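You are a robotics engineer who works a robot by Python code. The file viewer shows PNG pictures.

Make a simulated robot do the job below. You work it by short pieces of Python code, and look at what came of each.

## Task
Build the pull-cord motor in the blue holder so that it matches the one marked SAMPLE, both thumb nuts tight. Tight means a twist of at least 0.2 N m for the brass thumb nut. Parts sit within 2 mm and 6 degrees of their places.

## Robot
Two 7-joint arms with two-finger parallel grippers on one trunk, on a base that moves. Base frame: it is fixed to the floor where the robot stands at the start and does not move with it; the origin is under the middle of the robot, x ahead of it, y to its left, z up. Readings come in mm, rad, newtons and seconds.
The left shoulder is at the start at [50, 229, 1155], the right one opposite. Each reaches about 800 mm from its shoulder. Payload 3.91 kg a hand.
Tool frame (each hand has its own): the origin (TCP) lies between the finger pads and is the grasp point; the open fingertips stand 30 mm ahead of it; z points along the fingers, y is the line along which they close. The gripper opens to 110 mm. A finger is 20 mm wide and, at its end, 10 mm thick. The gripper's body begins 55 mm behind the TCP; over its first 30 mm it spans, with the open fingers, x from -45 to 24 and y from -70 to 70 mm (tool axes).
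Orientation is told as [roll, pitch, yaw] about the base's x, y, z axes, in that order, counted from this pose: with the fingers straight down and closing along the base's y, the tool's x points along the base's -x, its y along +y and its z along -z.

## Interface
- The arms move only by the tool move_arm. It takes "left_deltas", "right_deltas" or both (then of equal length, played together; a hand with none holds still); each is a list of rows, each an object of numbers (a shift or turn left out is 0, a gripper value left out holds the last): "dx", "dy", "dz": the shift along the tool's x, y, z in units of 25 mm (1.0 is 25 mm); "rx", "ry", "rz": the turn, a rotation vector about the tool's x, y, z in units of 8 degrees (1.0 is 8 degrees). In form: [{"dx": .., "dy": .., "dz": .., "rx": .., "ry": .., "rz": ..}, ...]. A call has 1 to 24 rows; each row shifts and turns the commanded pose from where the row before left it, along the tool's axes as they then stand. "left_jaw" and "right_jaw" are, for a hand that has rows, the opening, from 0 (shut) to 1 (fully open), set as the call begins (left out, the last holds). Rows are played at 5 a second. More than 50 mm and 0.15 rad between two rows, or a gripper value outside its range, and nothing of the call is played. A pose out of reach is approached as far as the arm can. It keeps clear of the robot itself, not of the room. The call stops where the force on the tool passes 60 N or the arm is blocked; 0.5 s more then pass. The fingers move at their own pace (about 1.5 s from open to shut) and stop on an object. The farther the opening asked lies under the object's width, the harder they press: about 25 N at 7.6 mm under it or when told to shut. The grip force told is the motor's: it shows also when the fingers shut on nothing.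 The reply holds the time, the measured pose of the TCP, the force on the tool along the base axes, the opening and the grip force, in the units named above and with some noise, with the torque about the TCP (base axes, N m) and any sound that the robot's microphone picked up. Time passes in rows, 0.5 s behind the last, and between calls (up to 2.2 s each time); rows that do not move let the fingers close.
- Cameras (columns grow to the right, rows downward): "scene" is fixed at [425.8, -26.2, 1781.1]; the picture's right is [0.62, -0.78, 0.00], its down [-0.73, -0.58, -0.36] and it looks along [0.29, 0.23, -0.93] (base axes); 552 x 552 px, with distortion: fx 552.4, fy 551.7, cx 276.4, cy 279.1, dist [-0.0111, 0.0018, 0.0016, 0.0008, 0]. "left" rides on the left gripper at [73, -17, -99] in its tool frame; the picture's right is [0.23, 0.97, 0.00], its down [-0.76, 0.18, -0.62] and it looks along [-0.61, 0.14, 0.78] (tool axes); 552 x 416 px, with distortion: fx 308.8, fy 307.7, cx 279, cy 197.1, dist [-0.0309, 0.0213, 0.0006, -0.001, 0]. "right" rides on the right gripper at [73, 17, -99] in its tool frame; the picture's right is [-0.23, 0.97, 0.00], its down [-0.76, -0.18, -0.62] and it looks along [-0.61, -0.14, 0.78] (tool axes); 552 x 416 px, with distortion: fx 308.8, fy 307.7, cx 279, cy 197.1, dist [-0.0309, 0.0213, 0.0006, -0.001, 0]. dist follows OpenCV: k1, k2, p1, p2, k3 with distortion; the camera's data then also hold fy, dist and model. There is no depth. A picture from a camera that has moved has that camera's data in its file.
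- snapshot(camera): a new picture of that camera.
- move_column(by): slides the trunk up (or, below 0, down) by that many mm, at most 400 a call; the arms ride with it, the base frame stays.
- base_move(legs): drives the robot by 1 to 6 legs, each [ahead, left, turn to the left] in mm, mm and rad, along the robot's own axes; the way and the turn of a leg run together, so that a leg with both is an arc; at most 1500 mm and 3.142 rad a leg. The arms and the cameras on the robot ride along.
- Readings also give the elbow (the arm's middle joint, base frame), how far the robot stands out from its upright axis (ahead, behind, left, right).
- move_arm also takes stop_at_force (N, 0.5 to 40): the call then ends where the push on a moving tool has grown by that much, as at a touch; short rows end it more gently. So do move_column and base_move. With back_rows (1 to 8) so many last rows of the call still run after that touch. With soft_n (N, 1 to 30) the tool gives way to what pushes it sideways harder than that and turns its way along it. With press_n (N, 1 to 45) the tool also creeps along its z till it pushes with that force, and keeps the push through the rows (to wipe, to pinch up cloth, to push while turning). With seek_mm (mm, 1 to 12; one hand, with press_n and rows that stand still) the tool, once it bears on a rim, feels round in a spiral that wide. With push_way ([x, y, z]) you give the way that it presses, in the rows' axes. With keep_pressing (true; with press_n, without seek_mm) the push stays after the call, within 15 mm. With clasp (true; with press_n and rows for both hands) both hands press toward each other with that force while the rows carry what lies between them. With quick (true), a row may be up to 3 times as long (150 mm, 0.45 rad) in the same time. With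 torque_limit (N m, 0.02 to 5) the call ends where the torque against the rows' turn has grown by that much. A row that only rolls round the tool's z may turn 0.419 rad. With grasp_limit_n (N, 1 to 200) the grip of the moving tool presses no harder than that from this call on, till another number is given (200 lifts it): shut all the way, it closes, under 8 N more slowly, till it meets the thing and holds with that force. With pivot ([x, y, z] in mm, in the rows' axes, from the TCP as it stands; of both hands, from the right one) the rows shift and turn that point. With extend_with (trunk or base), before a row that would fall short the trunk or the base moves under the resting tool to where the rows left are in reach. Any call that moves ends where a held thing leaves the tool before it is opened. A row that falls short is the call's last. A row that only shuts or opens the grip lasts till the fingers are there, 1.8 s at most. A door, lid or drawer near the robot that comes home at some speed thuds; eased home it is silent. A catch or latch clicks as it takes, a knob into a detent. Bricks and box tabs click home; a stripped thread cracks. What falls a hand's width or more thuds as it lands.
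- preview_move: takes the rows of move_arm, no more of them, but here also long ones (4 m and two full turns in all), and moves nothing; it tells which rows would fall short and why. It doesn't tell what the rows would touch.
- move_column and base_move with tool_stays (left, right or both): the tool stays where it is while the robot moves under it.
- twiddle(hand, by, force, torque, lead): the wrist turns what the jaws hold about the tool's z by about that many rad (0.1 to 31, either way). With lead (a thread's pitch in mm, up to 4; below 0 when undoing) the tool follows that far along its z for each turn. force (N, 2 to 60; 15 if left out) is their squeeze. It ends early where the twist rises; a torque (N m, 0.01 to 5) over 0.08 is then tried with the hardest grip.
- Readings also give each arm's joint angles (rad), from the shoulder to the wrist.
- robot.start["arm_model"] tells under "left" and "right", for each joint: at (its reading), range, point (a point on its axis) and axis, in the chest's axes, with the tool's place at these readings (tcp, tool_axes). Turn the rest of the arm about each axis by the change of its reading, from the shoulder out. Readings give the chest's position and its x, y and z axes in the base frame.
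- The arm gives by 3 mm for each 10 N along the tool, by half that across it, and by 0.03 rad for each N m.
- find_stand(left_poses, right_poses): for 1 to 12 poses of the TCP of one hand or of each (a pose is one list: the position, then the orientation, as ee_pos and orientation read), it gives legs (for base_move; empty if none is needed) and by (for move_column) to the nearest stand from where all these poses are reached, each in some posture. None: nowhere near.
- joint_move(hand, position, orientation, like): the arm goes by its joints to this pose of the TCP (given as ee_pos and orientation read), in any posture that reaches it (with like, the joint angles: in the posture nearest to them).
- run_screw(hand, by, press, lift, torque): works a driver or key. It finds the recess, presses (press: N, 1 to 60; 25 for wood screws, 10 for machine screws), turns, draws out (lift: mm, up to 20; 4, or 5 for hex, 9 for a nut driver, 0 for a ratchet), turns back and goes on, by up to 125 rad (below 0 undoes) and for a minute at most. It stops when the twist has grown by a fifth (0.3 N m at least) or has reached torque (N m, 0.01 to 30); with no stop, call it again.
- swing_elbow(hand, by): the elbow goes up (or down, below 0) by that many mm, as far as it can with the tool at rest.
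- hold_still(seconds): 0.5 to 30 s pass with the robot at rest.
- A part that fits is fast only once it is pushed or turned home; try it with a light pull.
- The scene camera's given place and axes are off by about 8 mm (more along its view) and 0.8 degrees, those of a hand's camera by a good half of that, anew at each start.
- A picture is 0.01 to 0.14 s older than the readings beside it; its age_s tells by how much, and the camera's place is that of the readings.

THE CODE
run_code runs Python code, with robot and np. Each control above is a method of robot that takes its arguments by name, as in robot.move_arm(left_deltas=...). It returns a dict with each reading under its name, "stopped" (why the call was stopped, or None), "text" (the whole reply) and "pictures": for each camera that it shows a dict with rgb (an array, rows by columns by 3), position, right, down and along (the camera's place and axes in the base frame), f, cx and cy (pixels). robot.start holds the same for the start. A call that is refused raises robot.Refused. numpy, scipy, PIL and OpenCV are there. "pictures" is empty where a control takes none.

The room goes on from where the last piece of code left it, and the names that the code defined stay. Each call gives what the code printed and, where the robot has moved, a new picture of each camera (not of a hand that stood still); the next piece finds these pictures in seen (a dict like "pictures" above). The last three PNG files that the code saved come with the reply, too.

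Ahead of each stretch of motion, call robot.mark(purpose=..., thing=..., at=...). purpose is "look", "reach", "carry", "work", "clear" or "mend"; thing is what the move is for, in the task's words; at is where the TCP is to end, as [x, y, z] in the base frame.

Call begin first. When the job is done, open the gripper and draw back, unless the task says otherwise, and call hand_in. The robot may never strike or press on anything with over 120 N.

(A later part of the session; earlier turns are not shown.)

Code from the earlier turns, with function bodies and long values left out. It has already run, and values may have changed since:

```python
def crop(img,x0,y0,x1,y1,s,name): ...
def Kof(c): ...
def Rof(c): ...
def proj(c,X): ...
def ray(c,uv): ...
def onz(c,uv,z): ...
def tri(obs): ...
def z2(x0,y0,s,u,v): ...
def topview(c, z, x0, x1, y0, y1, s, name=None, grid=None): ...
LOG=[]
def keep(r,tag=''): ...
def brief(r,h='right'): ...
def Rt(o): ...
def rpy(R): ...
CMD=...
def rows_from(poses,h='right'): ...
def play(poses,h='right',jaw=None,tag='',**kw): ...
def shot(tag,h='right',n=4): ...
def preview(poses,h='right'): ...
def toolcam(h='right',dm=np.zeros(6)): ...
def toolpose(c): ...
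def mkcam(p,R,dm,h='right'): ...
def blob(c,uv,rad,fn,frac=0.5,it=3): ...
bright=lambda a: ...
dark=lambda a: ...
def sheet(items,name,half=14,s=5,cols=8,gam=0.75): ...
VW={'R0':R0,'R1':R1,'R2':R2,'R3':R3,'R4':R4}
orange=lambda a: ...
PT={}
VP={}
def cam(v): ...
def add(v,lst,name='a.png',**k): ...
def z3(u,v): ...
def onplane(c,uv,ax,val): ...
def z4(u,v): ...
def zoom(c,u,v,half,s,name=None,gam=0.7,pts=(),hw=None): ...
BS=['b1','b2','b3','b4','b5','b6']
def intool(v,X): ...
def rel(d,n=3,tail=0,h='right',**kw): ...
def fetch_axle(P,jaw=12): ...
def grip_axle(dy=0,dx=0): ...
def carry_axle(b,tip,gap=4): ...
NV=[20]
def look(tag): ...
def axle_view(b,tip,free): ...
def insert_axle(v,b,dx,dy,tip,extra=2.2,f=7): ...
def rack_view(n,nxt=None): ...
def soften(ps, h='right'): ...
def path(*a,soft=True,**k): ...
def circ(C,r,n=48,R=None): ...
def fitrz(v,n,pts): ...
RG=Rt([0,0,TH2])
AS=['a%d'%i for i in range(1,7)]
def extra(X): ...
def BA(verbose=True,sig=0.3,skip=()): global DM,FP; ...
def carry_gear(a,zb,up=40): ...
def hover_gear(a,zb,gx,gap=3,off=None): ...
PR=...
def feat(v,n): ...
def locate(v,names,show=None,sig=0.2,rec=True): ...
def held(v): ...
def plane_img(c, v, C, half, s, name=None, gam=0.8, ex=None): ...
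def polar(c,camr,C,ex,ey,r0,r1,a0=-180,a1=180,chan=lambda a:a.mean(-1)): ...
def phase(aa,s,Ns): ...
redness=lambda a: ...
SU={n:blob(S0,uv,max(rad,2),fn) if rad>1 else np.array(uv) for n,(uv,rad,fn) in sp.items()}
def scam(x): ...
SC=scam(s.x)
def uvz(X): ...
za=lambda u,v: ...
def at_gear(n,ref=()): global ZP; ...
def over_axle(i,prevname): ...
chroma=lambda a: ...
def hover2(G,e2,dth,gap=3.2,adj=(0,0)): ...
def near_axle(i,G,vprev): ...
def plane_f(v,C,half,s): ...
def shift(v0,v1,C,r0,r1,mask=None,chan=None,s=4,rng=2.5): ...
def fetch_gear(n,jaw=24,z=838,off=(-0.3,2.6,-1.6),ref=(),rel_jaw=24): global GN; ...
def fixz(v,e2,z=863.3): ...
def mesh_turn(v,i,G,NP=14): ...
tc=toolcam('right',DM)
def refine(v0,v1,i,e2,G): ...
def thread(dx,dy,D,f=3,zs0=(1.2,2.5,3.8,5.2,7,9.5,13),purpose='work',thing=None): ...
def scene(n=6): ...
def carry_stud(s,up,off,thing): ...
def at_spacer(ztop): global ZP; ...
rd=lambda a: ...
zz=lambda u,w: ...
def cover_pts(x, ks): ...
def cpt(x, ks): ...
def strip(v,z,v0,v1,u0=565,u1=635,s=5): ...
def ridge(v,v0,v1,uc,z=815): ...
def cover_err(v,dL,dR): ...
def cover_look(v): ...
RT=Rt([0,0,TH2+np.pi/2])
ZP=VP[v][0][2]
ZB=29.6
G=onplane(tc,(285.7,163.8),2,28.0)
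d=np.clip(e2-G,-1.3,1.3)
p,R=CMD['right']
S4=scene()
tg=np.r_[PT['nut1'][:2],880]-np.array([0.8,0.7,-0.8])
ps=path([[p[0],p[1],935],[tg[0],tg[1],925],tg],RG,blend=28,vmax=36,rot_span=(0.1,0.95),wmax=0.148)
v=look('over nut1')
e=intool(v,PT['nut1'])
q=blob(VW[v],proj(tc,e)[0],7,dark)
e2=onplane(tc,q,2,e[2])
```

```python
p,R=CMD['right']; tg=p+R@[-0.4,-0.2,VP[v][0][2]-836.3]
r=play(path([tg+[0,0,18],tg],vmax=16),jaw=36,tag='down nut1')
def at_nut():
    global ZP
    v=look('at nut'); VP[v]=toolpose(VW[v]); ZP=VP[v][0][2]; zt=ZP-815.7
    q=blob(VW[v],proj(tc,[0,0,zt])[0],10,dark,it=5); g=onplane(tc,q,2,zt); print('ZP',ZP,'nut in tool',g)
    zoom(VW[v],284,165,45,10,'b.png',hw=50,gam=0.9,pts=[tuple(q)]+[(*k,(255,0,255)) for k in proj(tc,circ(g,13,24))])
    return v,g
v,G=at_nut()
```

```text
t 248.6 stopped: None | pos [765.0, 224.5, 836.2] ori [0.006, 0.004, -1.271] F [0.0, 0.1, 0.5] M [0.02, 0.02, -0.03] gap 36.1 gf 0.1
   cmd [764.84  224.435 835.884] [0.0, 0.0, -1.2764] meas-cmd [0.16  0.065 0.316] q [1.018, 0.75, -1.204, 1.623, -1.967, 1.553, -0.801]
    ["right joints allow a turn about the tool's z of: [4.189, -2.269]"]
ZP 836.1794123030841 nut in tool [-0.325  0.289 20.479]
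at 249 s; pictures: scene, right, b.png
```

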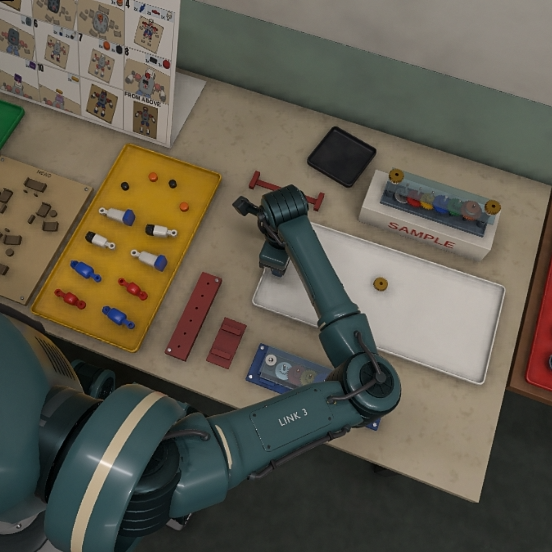

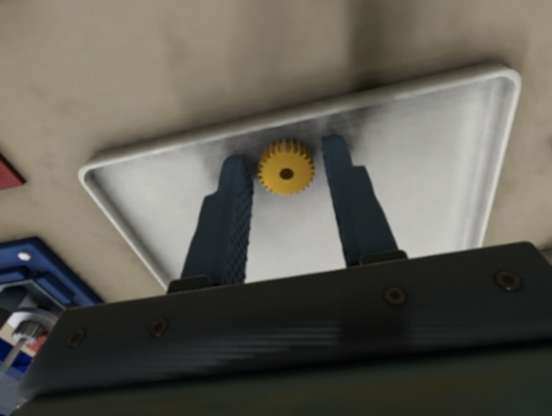

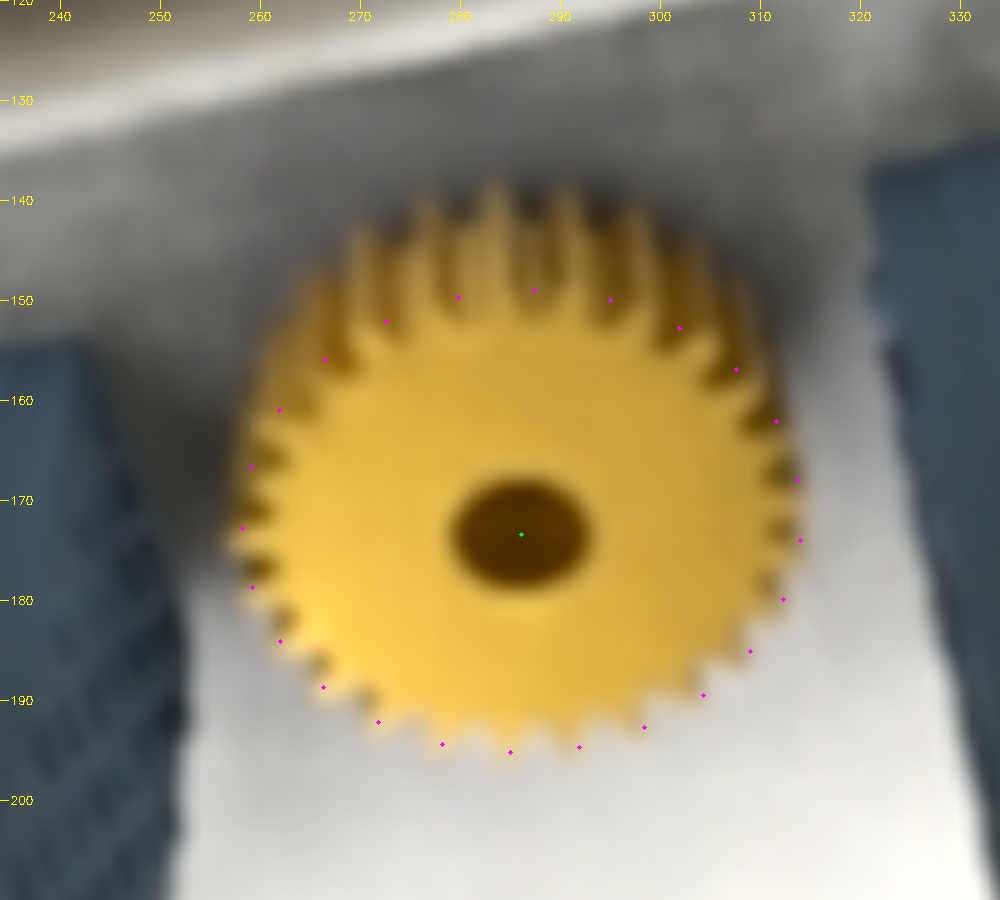

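```python
r=play(rel([-0.2,0,0],1),jaw=0,tag='grip nut1'); GN='nut'
ZB=ZP-802.0
def carry_nut(s,Rg,off):
    p,R=CMD['right']; tg=np.r_[PT[s][:2],871.2+ZB+33]-np.array(off)
    robot.mark(purpose='carry',thing='thumb nut',at=[float(PT[s][0]),float(PT[s][1]),float(871+ZB)])
    ps=path([[p[0],p[1],tg[2]+8],[tg[0],tg[1],tg[2]+8],tg],Rg,blend=45,vmax=34,rot_span=(0.08,0.93),wmax=0.148); print(len(ps)); preview(ps)
    return play(ps,tag='carry nut')
r=carry_nut('sL',RT,(1.2,0.6,-0.6))
def nut_over(s,refs):
    v=look('nut over '+s); locate(v,refs,show='a.png'); e=intool(v,PT[s])
    zt=ZP-815.7; q=blob(VW[v],proj(tc,[0,0,zt])[0],10,dark,it=5); g=onplane(tc,q,2,zt); print('nut in tool',g,'stud',e)
    zoom(VW[v],284,155,45,10,'b.png',gam=0.9,pts=[tuple(q),(*proj(tc,e)[0],(255,0,255))])
    return v,g,e
v,G,e=nut_over('sL',['hNL','hFL'])
```

```text
t 249.4 stopped: None | pos [765.0, 224.5, 836.1] ori [0.006, 0.004, -1.271] F [0.0, -1.1, 0.3] M [-0.06, -0.02, -0.01] gap 23.2 gf 25.3
   cmd [764.898 224.244 835.884] [0.0, 0.0, -1.2764] meas-cmd [0.102 0.256 0.216] q [1.018, 0.75, -1.204, 1.623, -1.967, 1.553, -0.801]
    ["right joints allow a turn about the tool's z of: [4.189, -2.269]"]
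17
every row is in reach
t 253.0 stopped: None | pos [591.9, 116.5, 939.8] ori [0.003, -0.005, 0.295] F [-1.0, -0.3, 0.0] M [-0.02, 0.02, 0.01] gap 23.2 gf 24.7
   cmd [590.916 116.58  938.979] [0.0, 0.0, 0.2944] meas-cmd [ 0.984 -0.08   0.821] q [1.037, 1.398, -1.133, 2.461, -1.698, 1.58, -2.129]
    ["right joints allow a turn about the tool's z of: [5.061, -0.873]"]
V102 pose [592.595 117.024 937.408] [  1.901  -5.066 295.745] d [ 0.28   0.389 -1.414] act-cmd [ 1.68   0.443 -1.571] res {'hNL': 0.3, 'hFL': 0.45}
nut in tool [-0.52   0.029 20.479] stud [ 0.748  0.164 66.06 ]
at 253 s; pictures: scene, right, a.png, b.png
```

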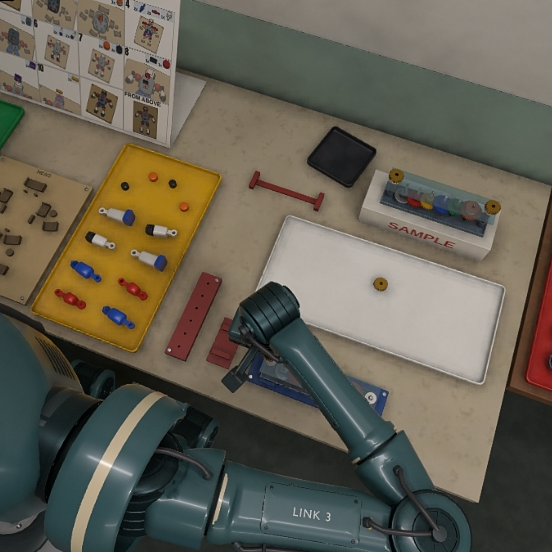

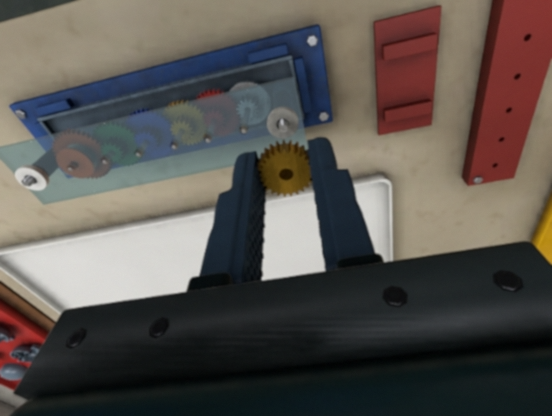

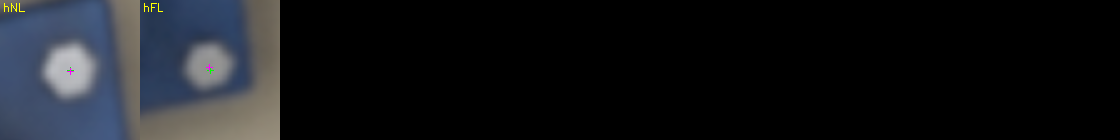

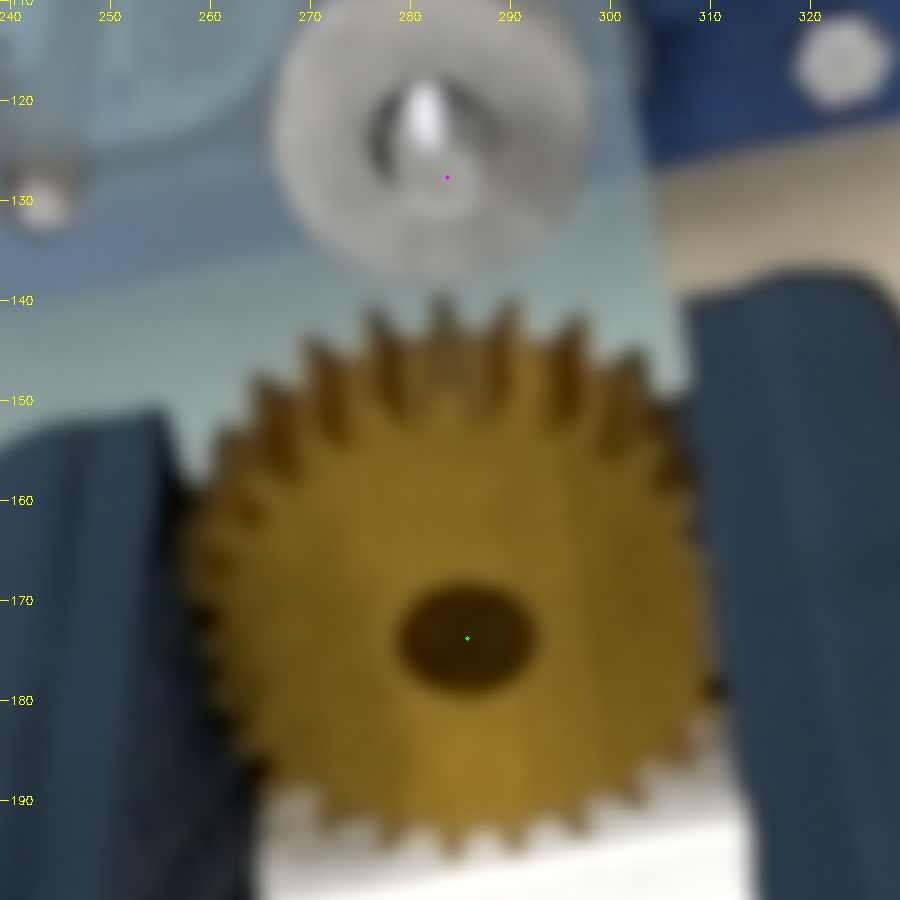

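```python
dS=np.array([-0.35,-0.4,0])
p,R=CMD['right']; tg=p+R@[0.75,-0.3,66.6-ZB-3]
r=play(path([tg+[0,0,10],tg],vmax=13),tag='hover nut')
v=look('nut near sL'); locate(v,['hNL','hFL']); err=intool(v,PT['sL'])+dS-[G[0],G[1],ZB]; print('err',err)
```

```text
t 254.3 stopped: None | pos [591.2, 115.8, 909.5] ori [0.003, -0.003, 0.295] F [-0.2, -0.1, -0.2] M [-0.03, -0.01, -0.01] gap 23.2 gf 24.9
   cmd [590.285 116.076 909.559] [0.0, 0.0, 0.2944] meas-cmd [ 0.915 -0.276 -0.059] q [0.965, 1.393, -1.185, 2.447, -1.801, 1.51, -2.129]
    ["right joints allow a turn about the tool's z of: [5.061, -0.873]"]
V103 pose [592.189 116.876 904.624] [  2.801  -4.353 294.916] d [ 1.12  -0.181 -4.463] act-cmd [ 1.904  0.801 -4.935] res {'hNL': 0.46, 'hFL': 2.38}
err [ 0.296 -0.21  -0.901]
at 254 s; pictures: scene, right
```

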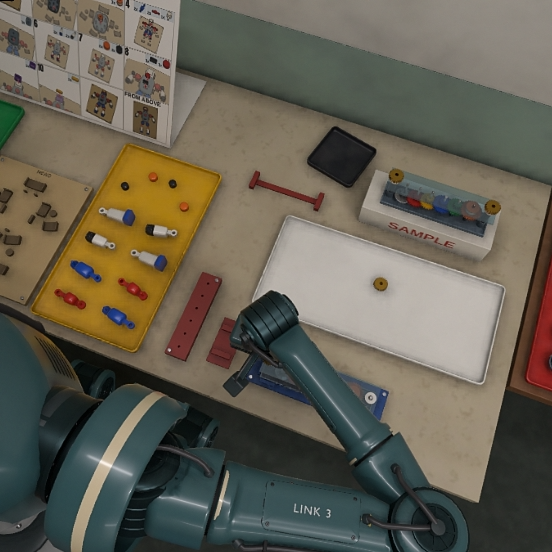

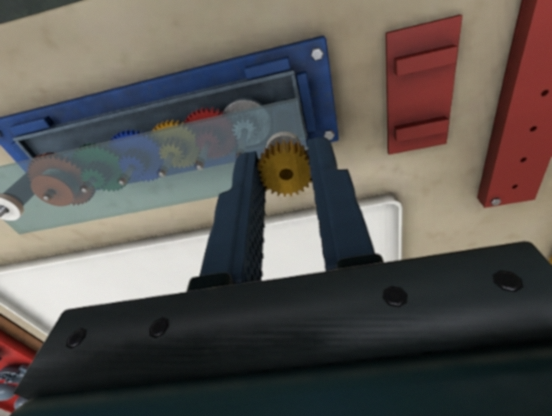

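```python
v0='V102'
for i,n in enumerate(AS):
    PT[n]=np.r_[PT[BS[i]][:2],863.5]
for vv in (v0,v): VP[vv]=toolpose(VW[vv])
PR['rackfar']=4.6
items=[]
for vv in (v0,v):
    for n in ['hNL','rackfar','a1','a2','a3','a4','a5']:
        q=feat(vv,n); items.append((VW[vv],[q,proj(cam(vv),PT[n])[0]],n))
sheet(items,'a.png',cols=7)
o=[]
for n,r1 in (('hNL',9),('rackfar',6.5),('a1',5),('a2',5),('a3',5),('a4',5)):
    o.append(shift(v0,v,PT[n],0,r1,rng=3)); print(n,np.round(o[-1],2))
print(VP[v0][0],VP[v][0])
X0=onz(cam(v0),(283,128.3),871.3); print(X0,intool(v,X0)-[G[0],G[1],ZB])
```

```text
hNL [0.19 0.89 0.98]
rackfar [-0.05  0.85  0.94]
a1 [1.24 2.24 0.33]
a2 [-0.31  0.97  0.91]
a3 [-0.34  1.13  0.84]
a4 [-0.33  1.12  0.81]
[592.315 116.635 938.822] [591.069 117.057 909.088]
[592.921 116.444 871.3  ] [-0.905 -1.266  3.612]
at 254 s; pictures: a.png
```

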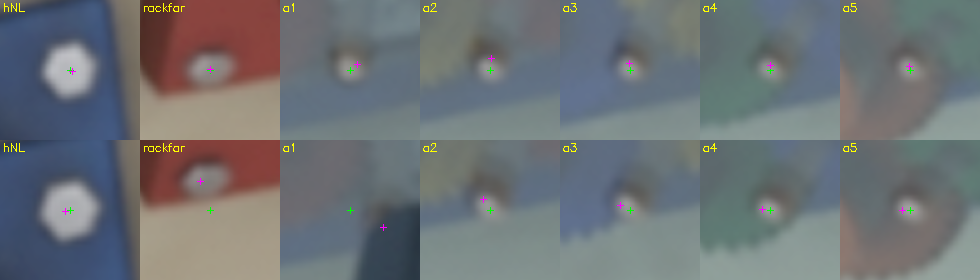

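```python
robot.mark(purpose='work',thing='thumb nut',at=[592.3,117,902])
p,R=CMD['right']
r=play([(p+R@[-0.4,-0.25,z],R) for z in (1.2,2.4,3.4,4.4,5.4,6.4,7.4)],stop_at_force=3,tag='nut on stud')
v=look('nut touch'); VP[v]=toolpose(VW[v]); print('nut bottom',VP[v][0][2]-ZB)
if r['stopped']: CMD['right'][0][2]=VP[v][0][2]+0.3
zoom(VW[v],284,160,45,10,'b.png',gam=0.9);
```

```text
t 255.9 stopped: None | pos [592.5, 116.9, 902.5] ori [0.003, -0.003, 0.295] F [0.5, 0.3, 1.0] M [0.01, 0.04, 0.02] gap 23.1 gf 25.0
   cmd [590.74  115.952 902.159] [0.0, 0.0, 0.2944] meas-cmd [1.76  0.948 0.341] q [0.949, 1.388, -1.196, 2.438, -1.824, 1.496, -2.131]
    ["right joints allow a turn about the tool's z of: [5.061, -0.873]"]
nut bottom 867.958130684623
at 256 s; pictures: scene, right, b.png
```

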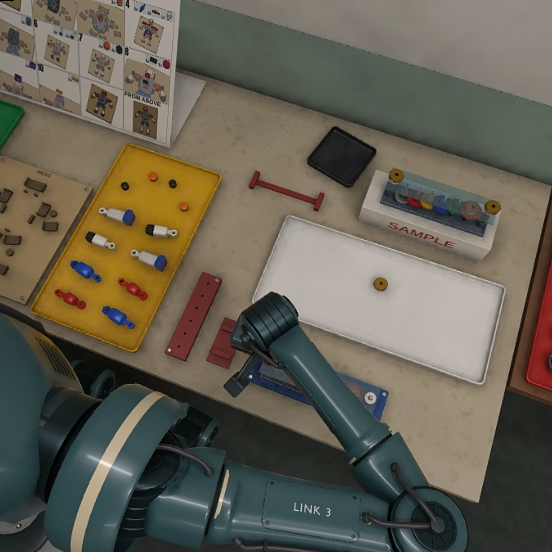

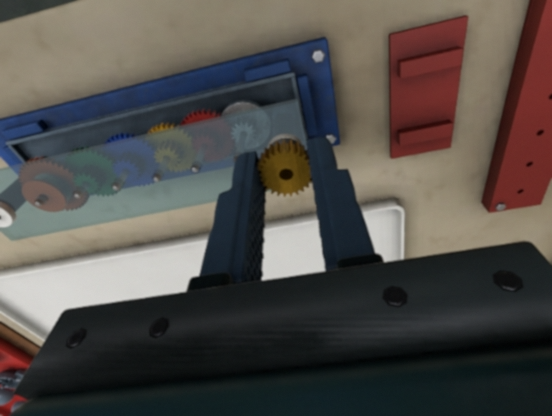

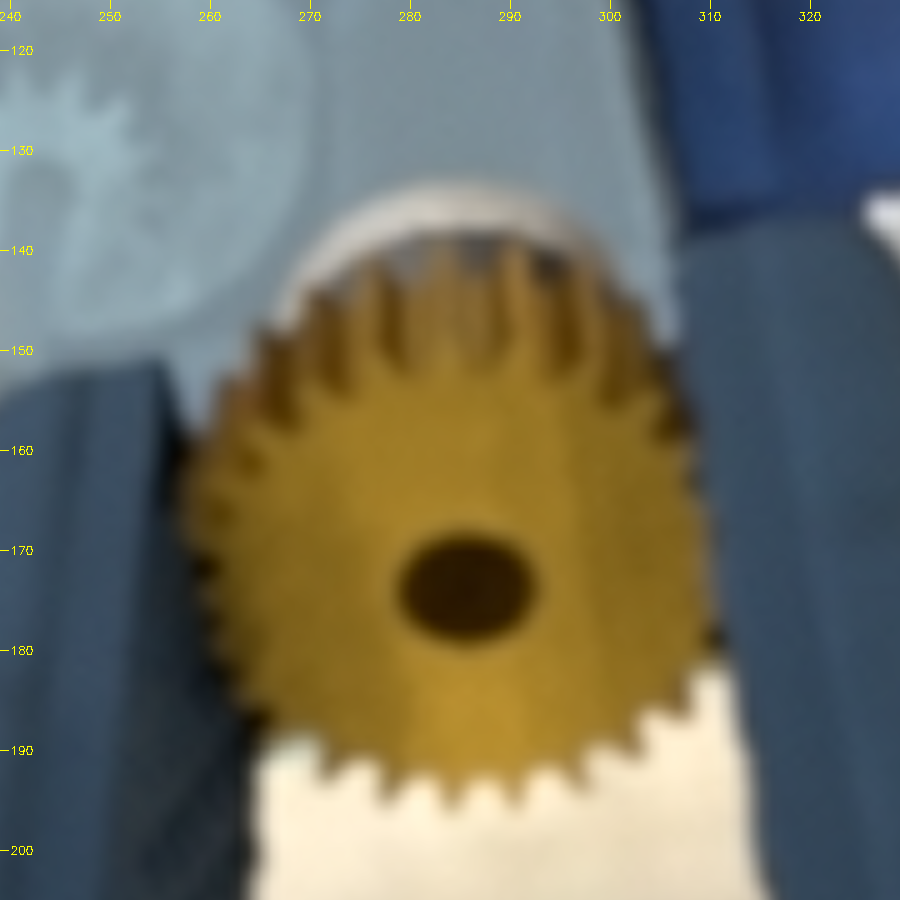

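```python
import inspect
print(CMD['right'][0], rpy(CMD['right'][1]))
r=robot.snapshot(camera='right')
from PIL import Image
Image.fromarray(r['pictures']['right']['rgb']).resize((1104,832),Image.LANCZOS).save('cur.png')
print(r['text'][:1500])
```

```text
[590.74  115.952 902.159] [0.    0.    0.294]
taken
at 256 s; pictures: cur.png
```

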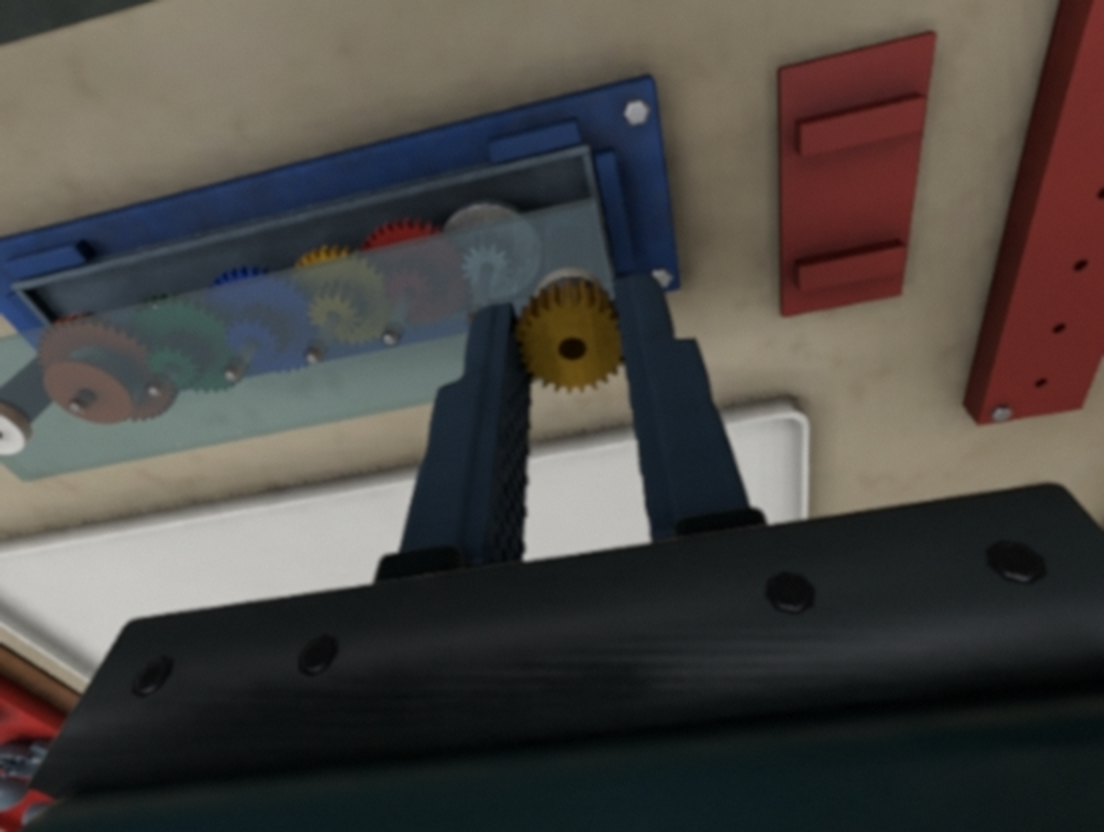

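```python
for tag,r in LOG[-6:]:
    print(tag); brief(r)
print(LOG[-1][1]['text'])
print({k:np.round(v,1).tolist() for k,v in PT.items()})
```

```text
to nut1
t 247.1 stopped: None | pos [765.0, 225.6, 881.2] ori [0.006, 0.005, -1.271] F [0.6, 0.5, 0.0] M [0.01, 0.02, 0.0] gap 38.2 gf 0.0
down nut1
t 248.6 stopped: None | pos [765.0, 224.5, 836.2] ori [0.006, 0.004, -1.271] F [0.0, 0.1, 0.5] M [0.02, 0.02, -0.03] gap 36.1 gf 0.1
grip nut1
t 249.4 stopped: None | pos [765.0, 224.5, 836.1] ori [0.006, 0.004, -1.271] F [0.0, -1.1, 0.3] M [-0.06, -0.02, -0.01] gap 23.2 gf 25.3
carry nut
t 253.0 stopped: None | pos [591.9, 116.5, 939.8] ori [0.003, -0.005, 0.295] F [-1.0, -0.3, 0.0] M [-0.02, 0.02, 0.01] gap 23.2 gf 24.7
hover nut
t 254.3 stopped: None | pos [591.2, 115.8, 909.5] ori [0.003, -0.003, 0.295] F [-0.2, -0.1, -0.2] M [-0.03, -0.01, -0.01] gap 23.2 gf 24.9
nut on stud
t 255.9 stopped: None | pos [592.5, 116.9, 902.5] ori [0.003, -0.003, 0.295] F [0.5, 0.3, 1.0] M [0.01, 0.04, 0.02] gap 23.1 gf 25.0
time: 255.9
left_ee_pos: [554.1, 788.9, 1122.8]
left_orientation: [-0.001, 0.0, 0.267]
left_ft_force: [0.0, 0.8, 0.2]
left_moment: [0.01, 0.0, -0.01]
left_finger_gap: 110.2
left_gripper_force: 0.0
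left_joint angles: [-0.436, 2.171, 0.543, 1.702, 2.107, -1.527, 0.408]
left_elbow: [256.5, 814.4, 1316.5]
right_ee_pos: [592.5, 116.9, 902.5]
right_orientation: [0.003, -0.003, 0.295]
right_ft_force: [0.5, 0.3, 1.0]
right_moment: [0.01, 0.04, 0.02]
right_finger_gap: 23.1
right_gripper_force: 25.0
right_joint angles: [0.949, 1.388, -1.196, 2.438, -1.824, 1.496, -2.131]
right_elbow: [492.5, -165.0, 1122.0]
right joints allow a turn about the tool's z of: [5.061, -0.873]
trunk travel left (down, up): [-375.0, 128.0]
robot x, y, heading: [241.4, 317.1, 0.263]
stands out: [471.0, 295.0, 551.0, 593.0]
chest position: [243.3, 314.6, 1157.0]
chest axes: [[0.9646, 0.2636, 0.0], [-0.2636, 0.9646, -0.0001], [-0.0001, 0.0001, 1.0]]
{'rackfar': [660.2, 297.9, 814.7], 'hFL': [611.1, 150.8, 809.2], 'hNL': [557.3, 134.9, 809.2], 'w1': [557.0, 202.5, 813.8], 'w2': [586.3, 206.4, 806.8], 'ax6': [644.5, 307.1, 857.6], 'ax5': [620.2, 299.6, 855.7], 'ax4': [595.1, 292.1, 856.5], 'nut1': [765.7, 225.6, 815.9], 'cap1': [742.5, 453.6, 808.0], 'cap2': [755.9, 550.1, 807.8], 'cap3': [704.7, 580.9, 806.8], 'grey': [760.6, 170.1, 816.9], 'nut2': [843.7, 50.3, 815.8], 'b6': [634.6, -24.5, 842.1], 'b5': [627.1, 0.6, 837.2], 'b4': [620.0, 24.1, 832.2], 'b3': [612.7, 48.1, 827.3], 'b2': [606.1, 70.2, 822.4], 'hNR': [622.8, -85.7, 809.3], 'hFR': [676.5, -69.8, 809.1], 'b1': [599.1, 93.4, 817.5], 'ax3': [570.9, 285.0, 856.0], 'ax2': [545.8, 277.2, 856.0], 'ax1': [520.7, 269.9, 856.0], 'red': [760.4, 60.4, 816.8], 'green': [860.2, 140.3, 816.9], 'yellow': [911.8, -1.0, 816.9], 'orange': [820.0, -96.0, 816.9], 'blue': [829.3, -156.6, 817.0], 'sp1': [810.2, 205.2, 833.5], 'sp2': [900.7, 89.9, 833.8], 'a1': [599.1, 93.4, 863.5], 'a2': [606.1, 70.2, 863.5], 'a3': [612.7, 48.1, 863.5], 'a4': [620.0, 24.1, 863.5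], 'sL': [592.1, 117.2, 871.3], 'a5': [627.1, 0.6, 863.5], 'a6': [634.6, -24.5, 863.5], 'sR': [643.0, -51.8, 871.1]}
at 256 s; pictures: none, as the robot has not moved
```

```python
robot.mark(purpose='work',thing='thumb nut',at=[592.1,117.2,899.0])
Z=dict(dx=0,dy=0,dz=0,rx=0,ry=0,rz=0)
def roll_rows(total,step=0.38):
    n=int(np.ceil(abs(total)/step)); return [dict(Z,rz=float(total/n/np.radians(8))) for _ in range(n)]
r=keep(robot.move_arm(right_deltas=[Z,Z]+roll_rows(1.5),press_n=5,torque_limit=0.15),'start nut1')
print(r['text'])
```

```text
time: 257.6
left_ee_pos: [554.2, 788.9, 1122.6]
left_orientation: [-0.001, 0.0, 0.267]
left_ft_force: [0.5, 0.7, 0.6]
left_moment: [-0.04, 0.05, 0.02]
left_finger_gap: 110.2
left_gripper_force: 0.0
left_joint angles: [-0.436, 2.171, 0.543, 1.702, 2.107, -1.527, 0.408]
left_elbow: [256.5, 814.4, 1316.5]
right_ee_pos: [592.3, 116.9, 902.2]
right_orientation: [0.005, -0.002, -1.204]
right_ft_force: [-0.4, 1.5, 4.1]
right_moment: [0.05, 0.0, 0.03]
right_finger_gap: 23.1
right_gripper_force: 25.8
right_joint angles: [0.876, 1.379, -1.119, 2.44, -1.833, 1.513, -0.634]
right_elbow: [495.4, -166.1, 1114.7]
right joints allow a turn about the tool's z of: [3.665, -2.269]
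trunk travel left (down, up): [-375.0, 128.0]
robot x, y, heading: [241.4, 317.1, 0.263]
stands out: [471.0, 295.0, 551.0, 593.0]
chest position: [243.3, 314.6, 1156.9]
chest axes: [[0.9646, 0.2636, 0.0], [-0.2636, 0.9646, -0.0001], [0.0, 0.0001, 1.0]]
at 258 s; pictures: scene, right
```

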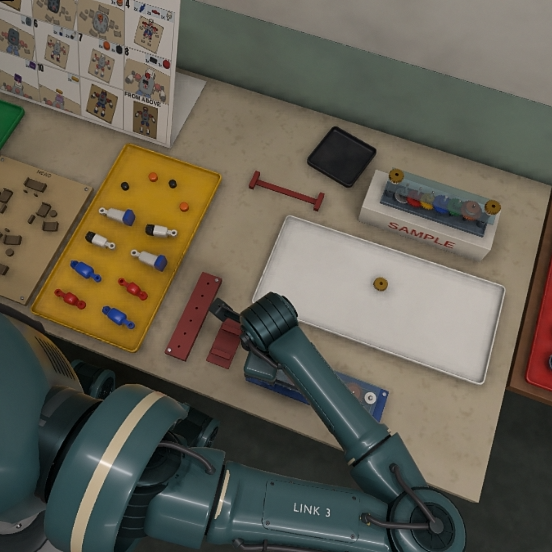

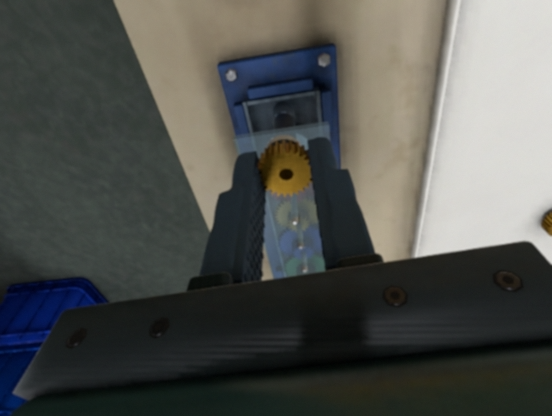

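```python
r=keep(robot.move_arm(right_deltas=roll_rows(3.3),press_n=5,torque_limit=0.15),'start nut1 b')
brief(r); print([l for l in r['text'].split('\n') if not l.startswith(('left_','chest','stands','robot x','trunk'))])
v=look('nut1 turned'); VP[v]=toolpose(VW[v]); print(VP[v][0])
zoom(VW[v],284,165,45,10,'b.png',hw=50,gam=0.9)
```

```text
t 259.9 stopped: None | pos [591.8, 116.9, 901.1] ori [-0.001, 0.0, 1.776] F [-0.3, 2.7, 2.3] M [0.02, -0.03, 0.05] gap 23.1 gf 25.0
['time: 259.9', 'right_ee_pos: [591.8, 116.9, 901.1]', 'right_orientation: [-0.001, 0.0, 1.776]', 'right_ft_force: [-0.3, 2.7, 2.3]', 'right_moment: [0.02, -0.03, 0.05]', 'right_finger_gap: 23.1', 'right_gripper_force: 25.0', 'right_joint angles: [0.712, 1.358, -0.944, 2.436, -1.845, 1.55, 2.66]', 'right_elbow: [490.7, -168.0, 1105.1]', "right joints allow a turn about the tool's z of: [0.349, -5.585]"]
[591.773 116.681 901.322]
at 260 s; pictures: scene, right, b.png
```

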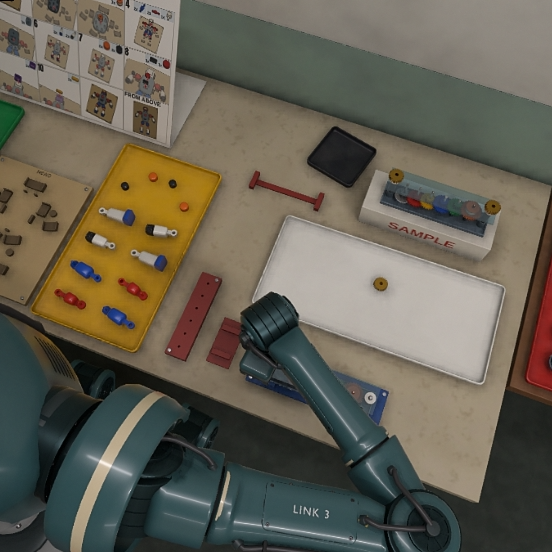

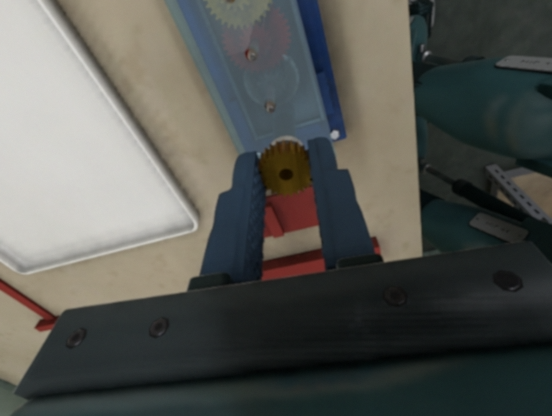

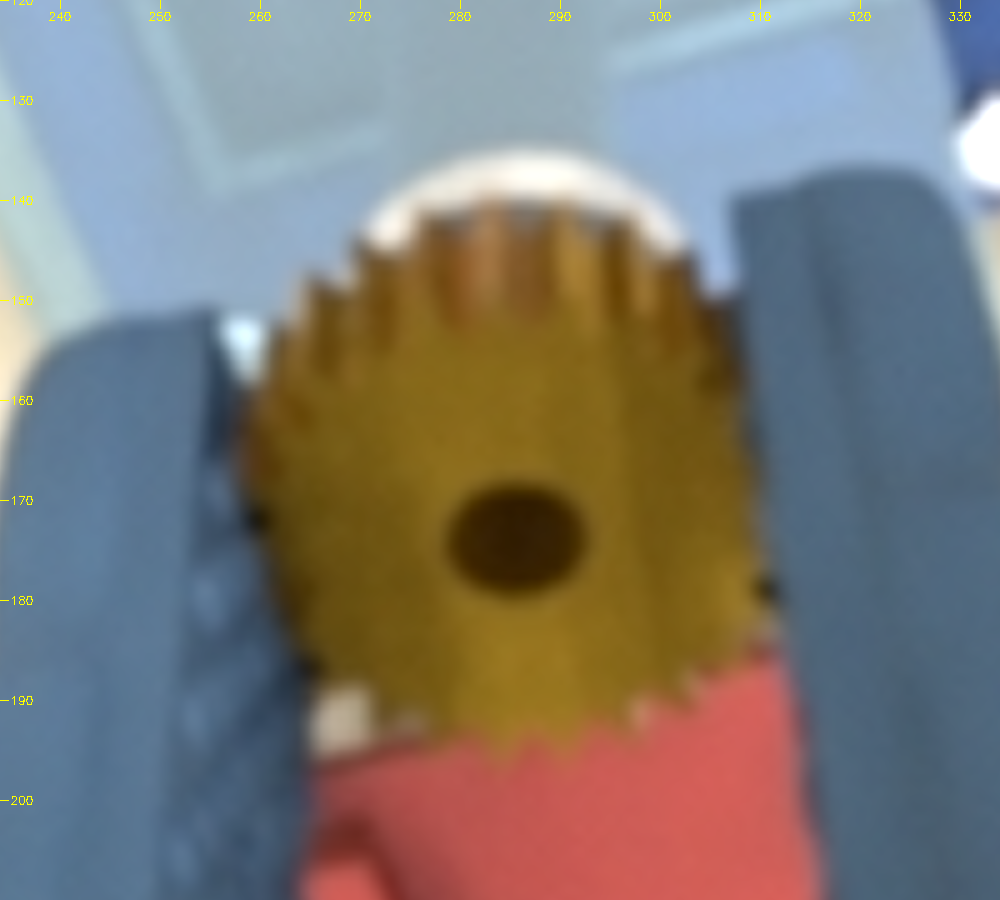

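```python
robot.mark(purpose='work',thing='thumb nut',at=[592.1,117.0,900.0])
r=keep(robot.twiddle(hand='right',by=14,lead=1.0,torque=0.3,force=20),'twiddle nut1')
brief(r); print([l for l in r['text'].split('\n') if not l.startswith(('left_','chest','stands','robot x','trunk'))])
v=look('nut1 twiddled'); VP[v]=toolpose(VW[v]); print(VP[v][0])
zoom(VW[v],284,165,45,10,'b.png',hw=50,gam=0.9)
```

```text
t 311.8 stopped: None | pos [592.4, 117.7, 899.6] ori [0.0, 0.008, -2.813] F [0.8, 0.2, -0.6] M [-0.01, -0.03, 0.0] gap 36.3 gf 0.2
['time: 311.8', 'right_ee_pos: [592.4, 117.7, 899.6]', 'right_orientation: [0.0, 0.008, -2.813]', 'right_ft_force: [0.8, 0.2, -0.6]', 'right_mean force: [-0.18, 0.15, 0.2]', 'right_moment: [-0.01, -0.03, 0.0]', 'right_finger_gap: 36.3', 'right_gripper_force: 0.2', 'right_joint angles: [0.459, 1.3, -0.675, 2.438, -1.885, 1.625, 0.942]', 'right_elbow: [486.5, -164.8, 1077.0]', 'fingers rolled: 13.998', 'strokes: 6']
[591.994 118.136 899.219]
at 312 s; pictures: scene, right, b.png
```

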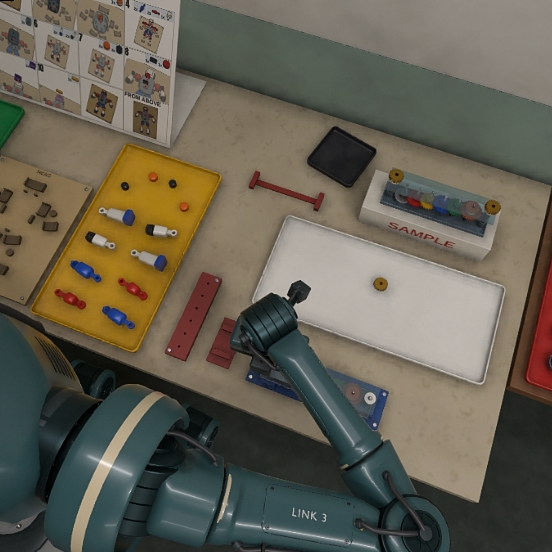

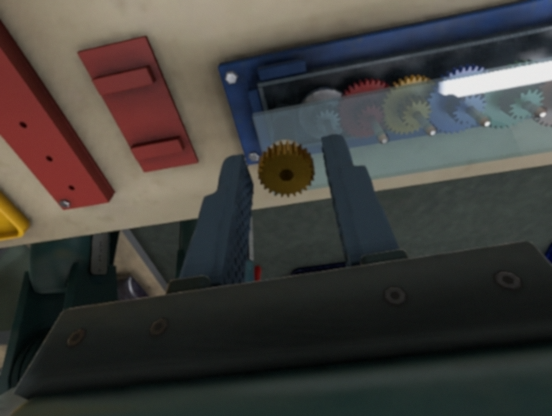

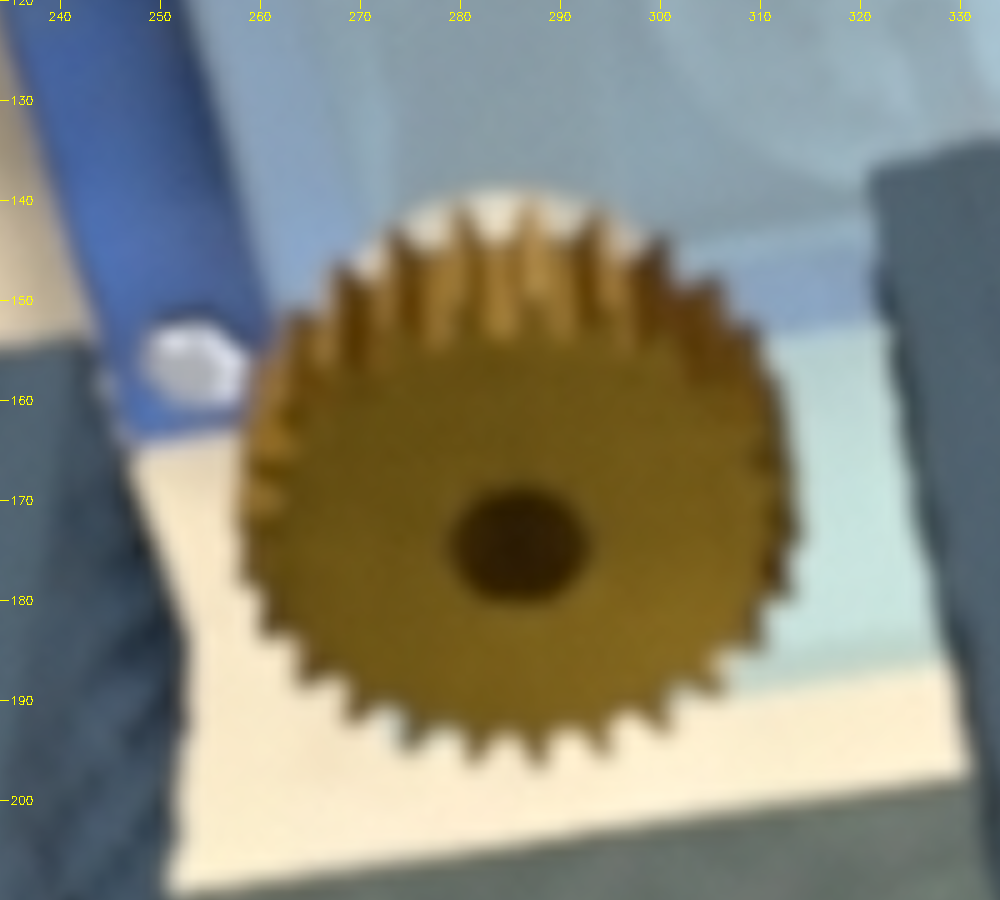

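```python
robot.mark(purpose='work',thing='thumb nut',at=[592.1,117.5,898.5])
r=keep(robot.twiddle(hand='right',by=12,lead=1.0,torque=0.3,force=20),'twiddle nut1 b')
brief(r); print([l for l in r['text'].split('\n') if not l.startswith(('left_','chest','stands','robot x','trunk'))])
v=look('nut1 twiddled b'); VP[v]=toolpose(VW[v]); print(VP[v][0])
zoom(VW[v],284,165,45,10,'b.png',hw=50,gam=0.9)
```

```text
t 359.6 stopped: None | pos [591.4, 117.6, 899.2] ori [0.007, 0.01, -2.23] F [-0.2, 0.3, -0.2] M [-0.02, 0.03, 0.0] gap 37.1 gf 0.0
['time: 359.6', 'right_ee_pos: [591.4, 117.6, 899.2]', 'right_orientation: [0.007, 0.01, -2.23]', 'right_ft_force: [-0.2, 0.3, -0.2]', 'right_mean force: [-0.11, -0.21, -0.03]', 'right_moment: [-0.02, 0.03, 0.0]', 'right_finger_gap: 37.1', 'right_gripper_force: 0.0', 'right_joint angles: [0.428, 1.295, -0.644, 2.44, -1.895, 1.627, 0.356]', 'right_elbow: [482.2, -163.5, 1076.9]', 'fingers rolled: 12.008', 'strokes: 6']
[591.354 117.897 899.104]
at 360 s; pictures: scene, right, b.png
```

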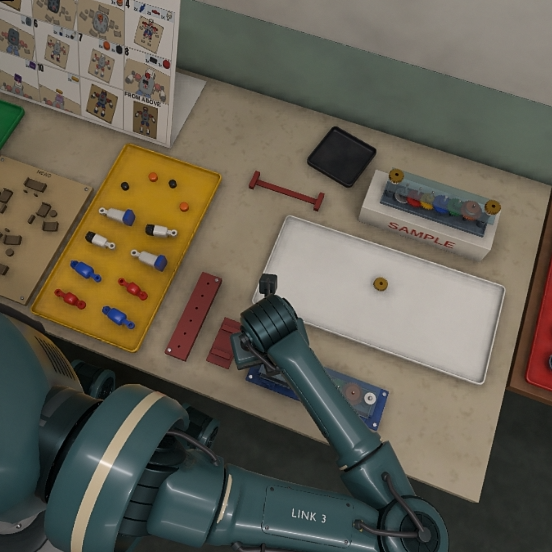

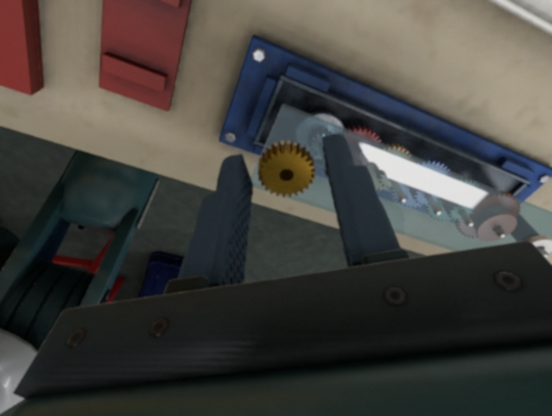

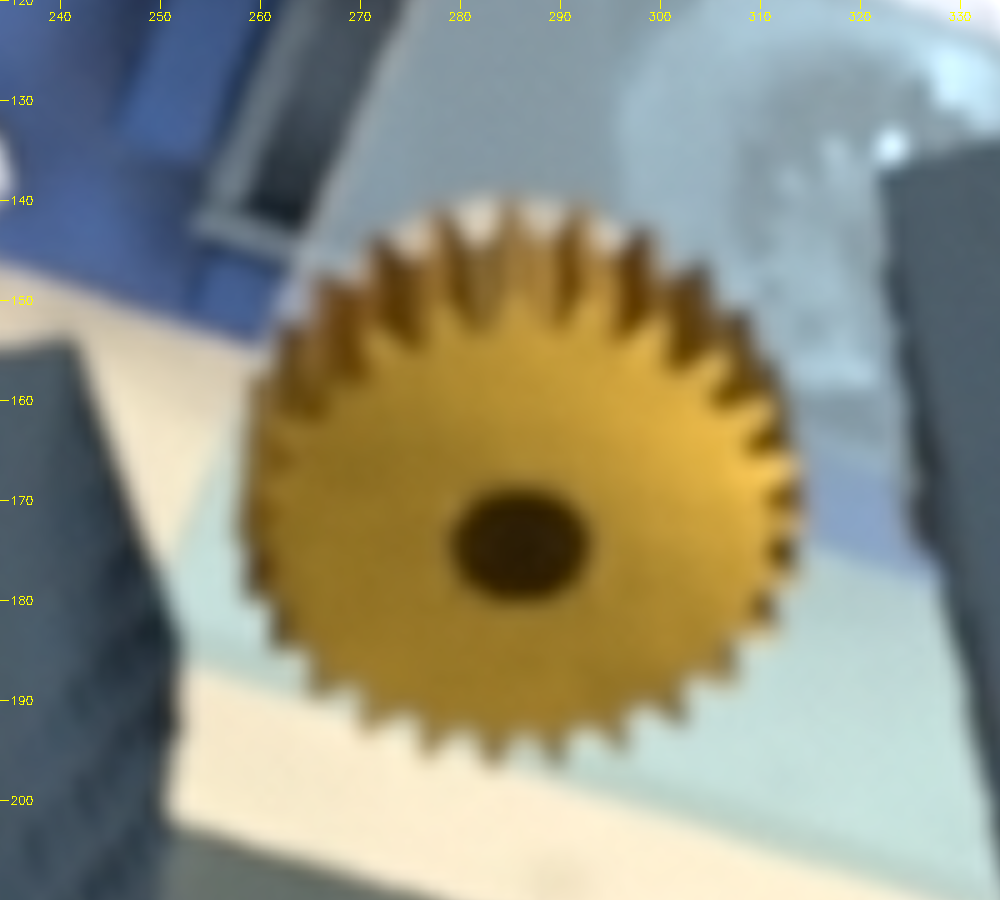

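```python
for tag,r in LOG[-2:]:
    print(tag,[ (k,r[k]) for k in r if k not in ('text','pictures') and not k.startswith(('left_','chest'))])
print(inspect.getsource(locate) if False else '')
vs=['V%d'%i for i in range(NV[0]-2,NV[0]+1)]
for v in vs:
    q=blob(VW[v],[286,174.5],10,dark,it=5); print(v,VP[v][0],np.round(rpy(VP[v][1]),3),q,onplane(tc,q,2,20.5))
    c=cam(v); print('   ray at z 878.6',onz(c,q,878.6),' bolts',[(n,np.round(proj(c,PT[n])[0],1).tolist()) for n in ('hFL','hNL','a1','a2','a3','a4')])
v=vs[-1]
zoom(VW[v],300,130,100,4.5,'a.png',hw=120,gam=0.9,pts=[tuple(proj(cam(v),PT[n])[0]) for n in ('hFL','hNL','a1','a2','a3','a4','sL')])
```

```text
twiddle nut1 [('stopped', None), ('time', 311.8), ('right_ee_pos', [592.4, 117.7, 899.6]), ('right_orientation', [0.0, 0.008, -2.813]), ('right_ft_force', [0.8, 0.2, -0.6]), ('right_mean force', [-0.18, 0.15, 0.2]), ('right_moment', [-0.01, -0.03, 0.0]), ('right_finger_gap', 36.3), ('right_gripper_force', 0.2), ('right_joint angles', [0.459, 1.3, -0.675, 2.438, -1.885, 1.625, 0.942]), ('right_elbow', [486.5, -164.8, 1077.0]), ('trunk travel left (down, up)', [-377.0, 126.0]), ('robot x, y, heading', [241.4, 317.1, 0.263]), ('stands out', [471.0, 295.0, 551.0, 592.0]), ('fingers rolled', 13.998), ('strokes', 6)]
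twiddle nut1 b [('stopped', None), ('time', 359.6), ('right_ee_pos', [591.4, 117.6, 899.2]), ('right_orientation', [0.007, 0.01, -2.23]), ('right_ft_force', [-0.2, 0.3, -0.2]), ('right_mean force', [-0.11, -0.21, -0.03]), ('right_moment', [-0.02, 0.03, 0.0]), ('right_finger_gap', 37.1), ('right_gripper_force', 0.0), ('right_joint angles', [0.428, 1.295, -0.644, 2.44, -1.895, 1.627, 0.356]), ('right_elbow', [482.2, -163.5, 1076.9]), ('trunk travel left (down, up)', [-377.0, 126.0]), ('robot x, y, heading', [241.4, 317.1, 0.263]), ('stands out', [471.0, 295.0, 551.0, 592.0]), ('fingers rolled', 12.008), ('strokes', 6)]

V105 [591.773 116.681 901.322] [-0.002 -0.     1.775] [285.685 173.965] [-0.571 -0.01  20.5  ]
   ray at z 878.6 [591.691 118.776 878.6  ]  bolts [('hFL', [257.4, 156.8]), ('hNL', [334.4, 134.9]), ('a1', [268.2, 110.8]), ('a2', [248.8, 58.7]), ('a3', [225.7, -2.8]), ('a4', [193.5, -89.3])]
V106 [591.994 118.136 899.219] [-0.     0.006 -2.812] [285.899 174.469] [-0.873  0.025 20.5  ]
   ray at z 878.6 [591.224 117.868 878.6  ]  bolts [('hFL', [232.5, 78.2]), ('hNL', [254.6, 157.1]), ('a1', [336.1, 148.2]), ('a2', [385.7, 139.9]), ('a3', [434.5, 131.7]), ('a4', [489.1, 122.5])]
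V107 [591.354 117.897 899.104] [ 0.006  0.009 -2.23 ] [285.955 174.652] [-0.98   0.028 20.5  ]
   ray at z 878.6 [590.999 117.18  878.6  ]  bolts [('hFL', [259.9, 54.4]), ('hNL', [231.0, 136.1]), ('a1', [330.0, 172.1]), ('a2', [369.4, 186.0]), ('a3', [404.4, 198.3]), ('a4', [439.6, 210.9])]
at 360 s; pictures: a.png
```

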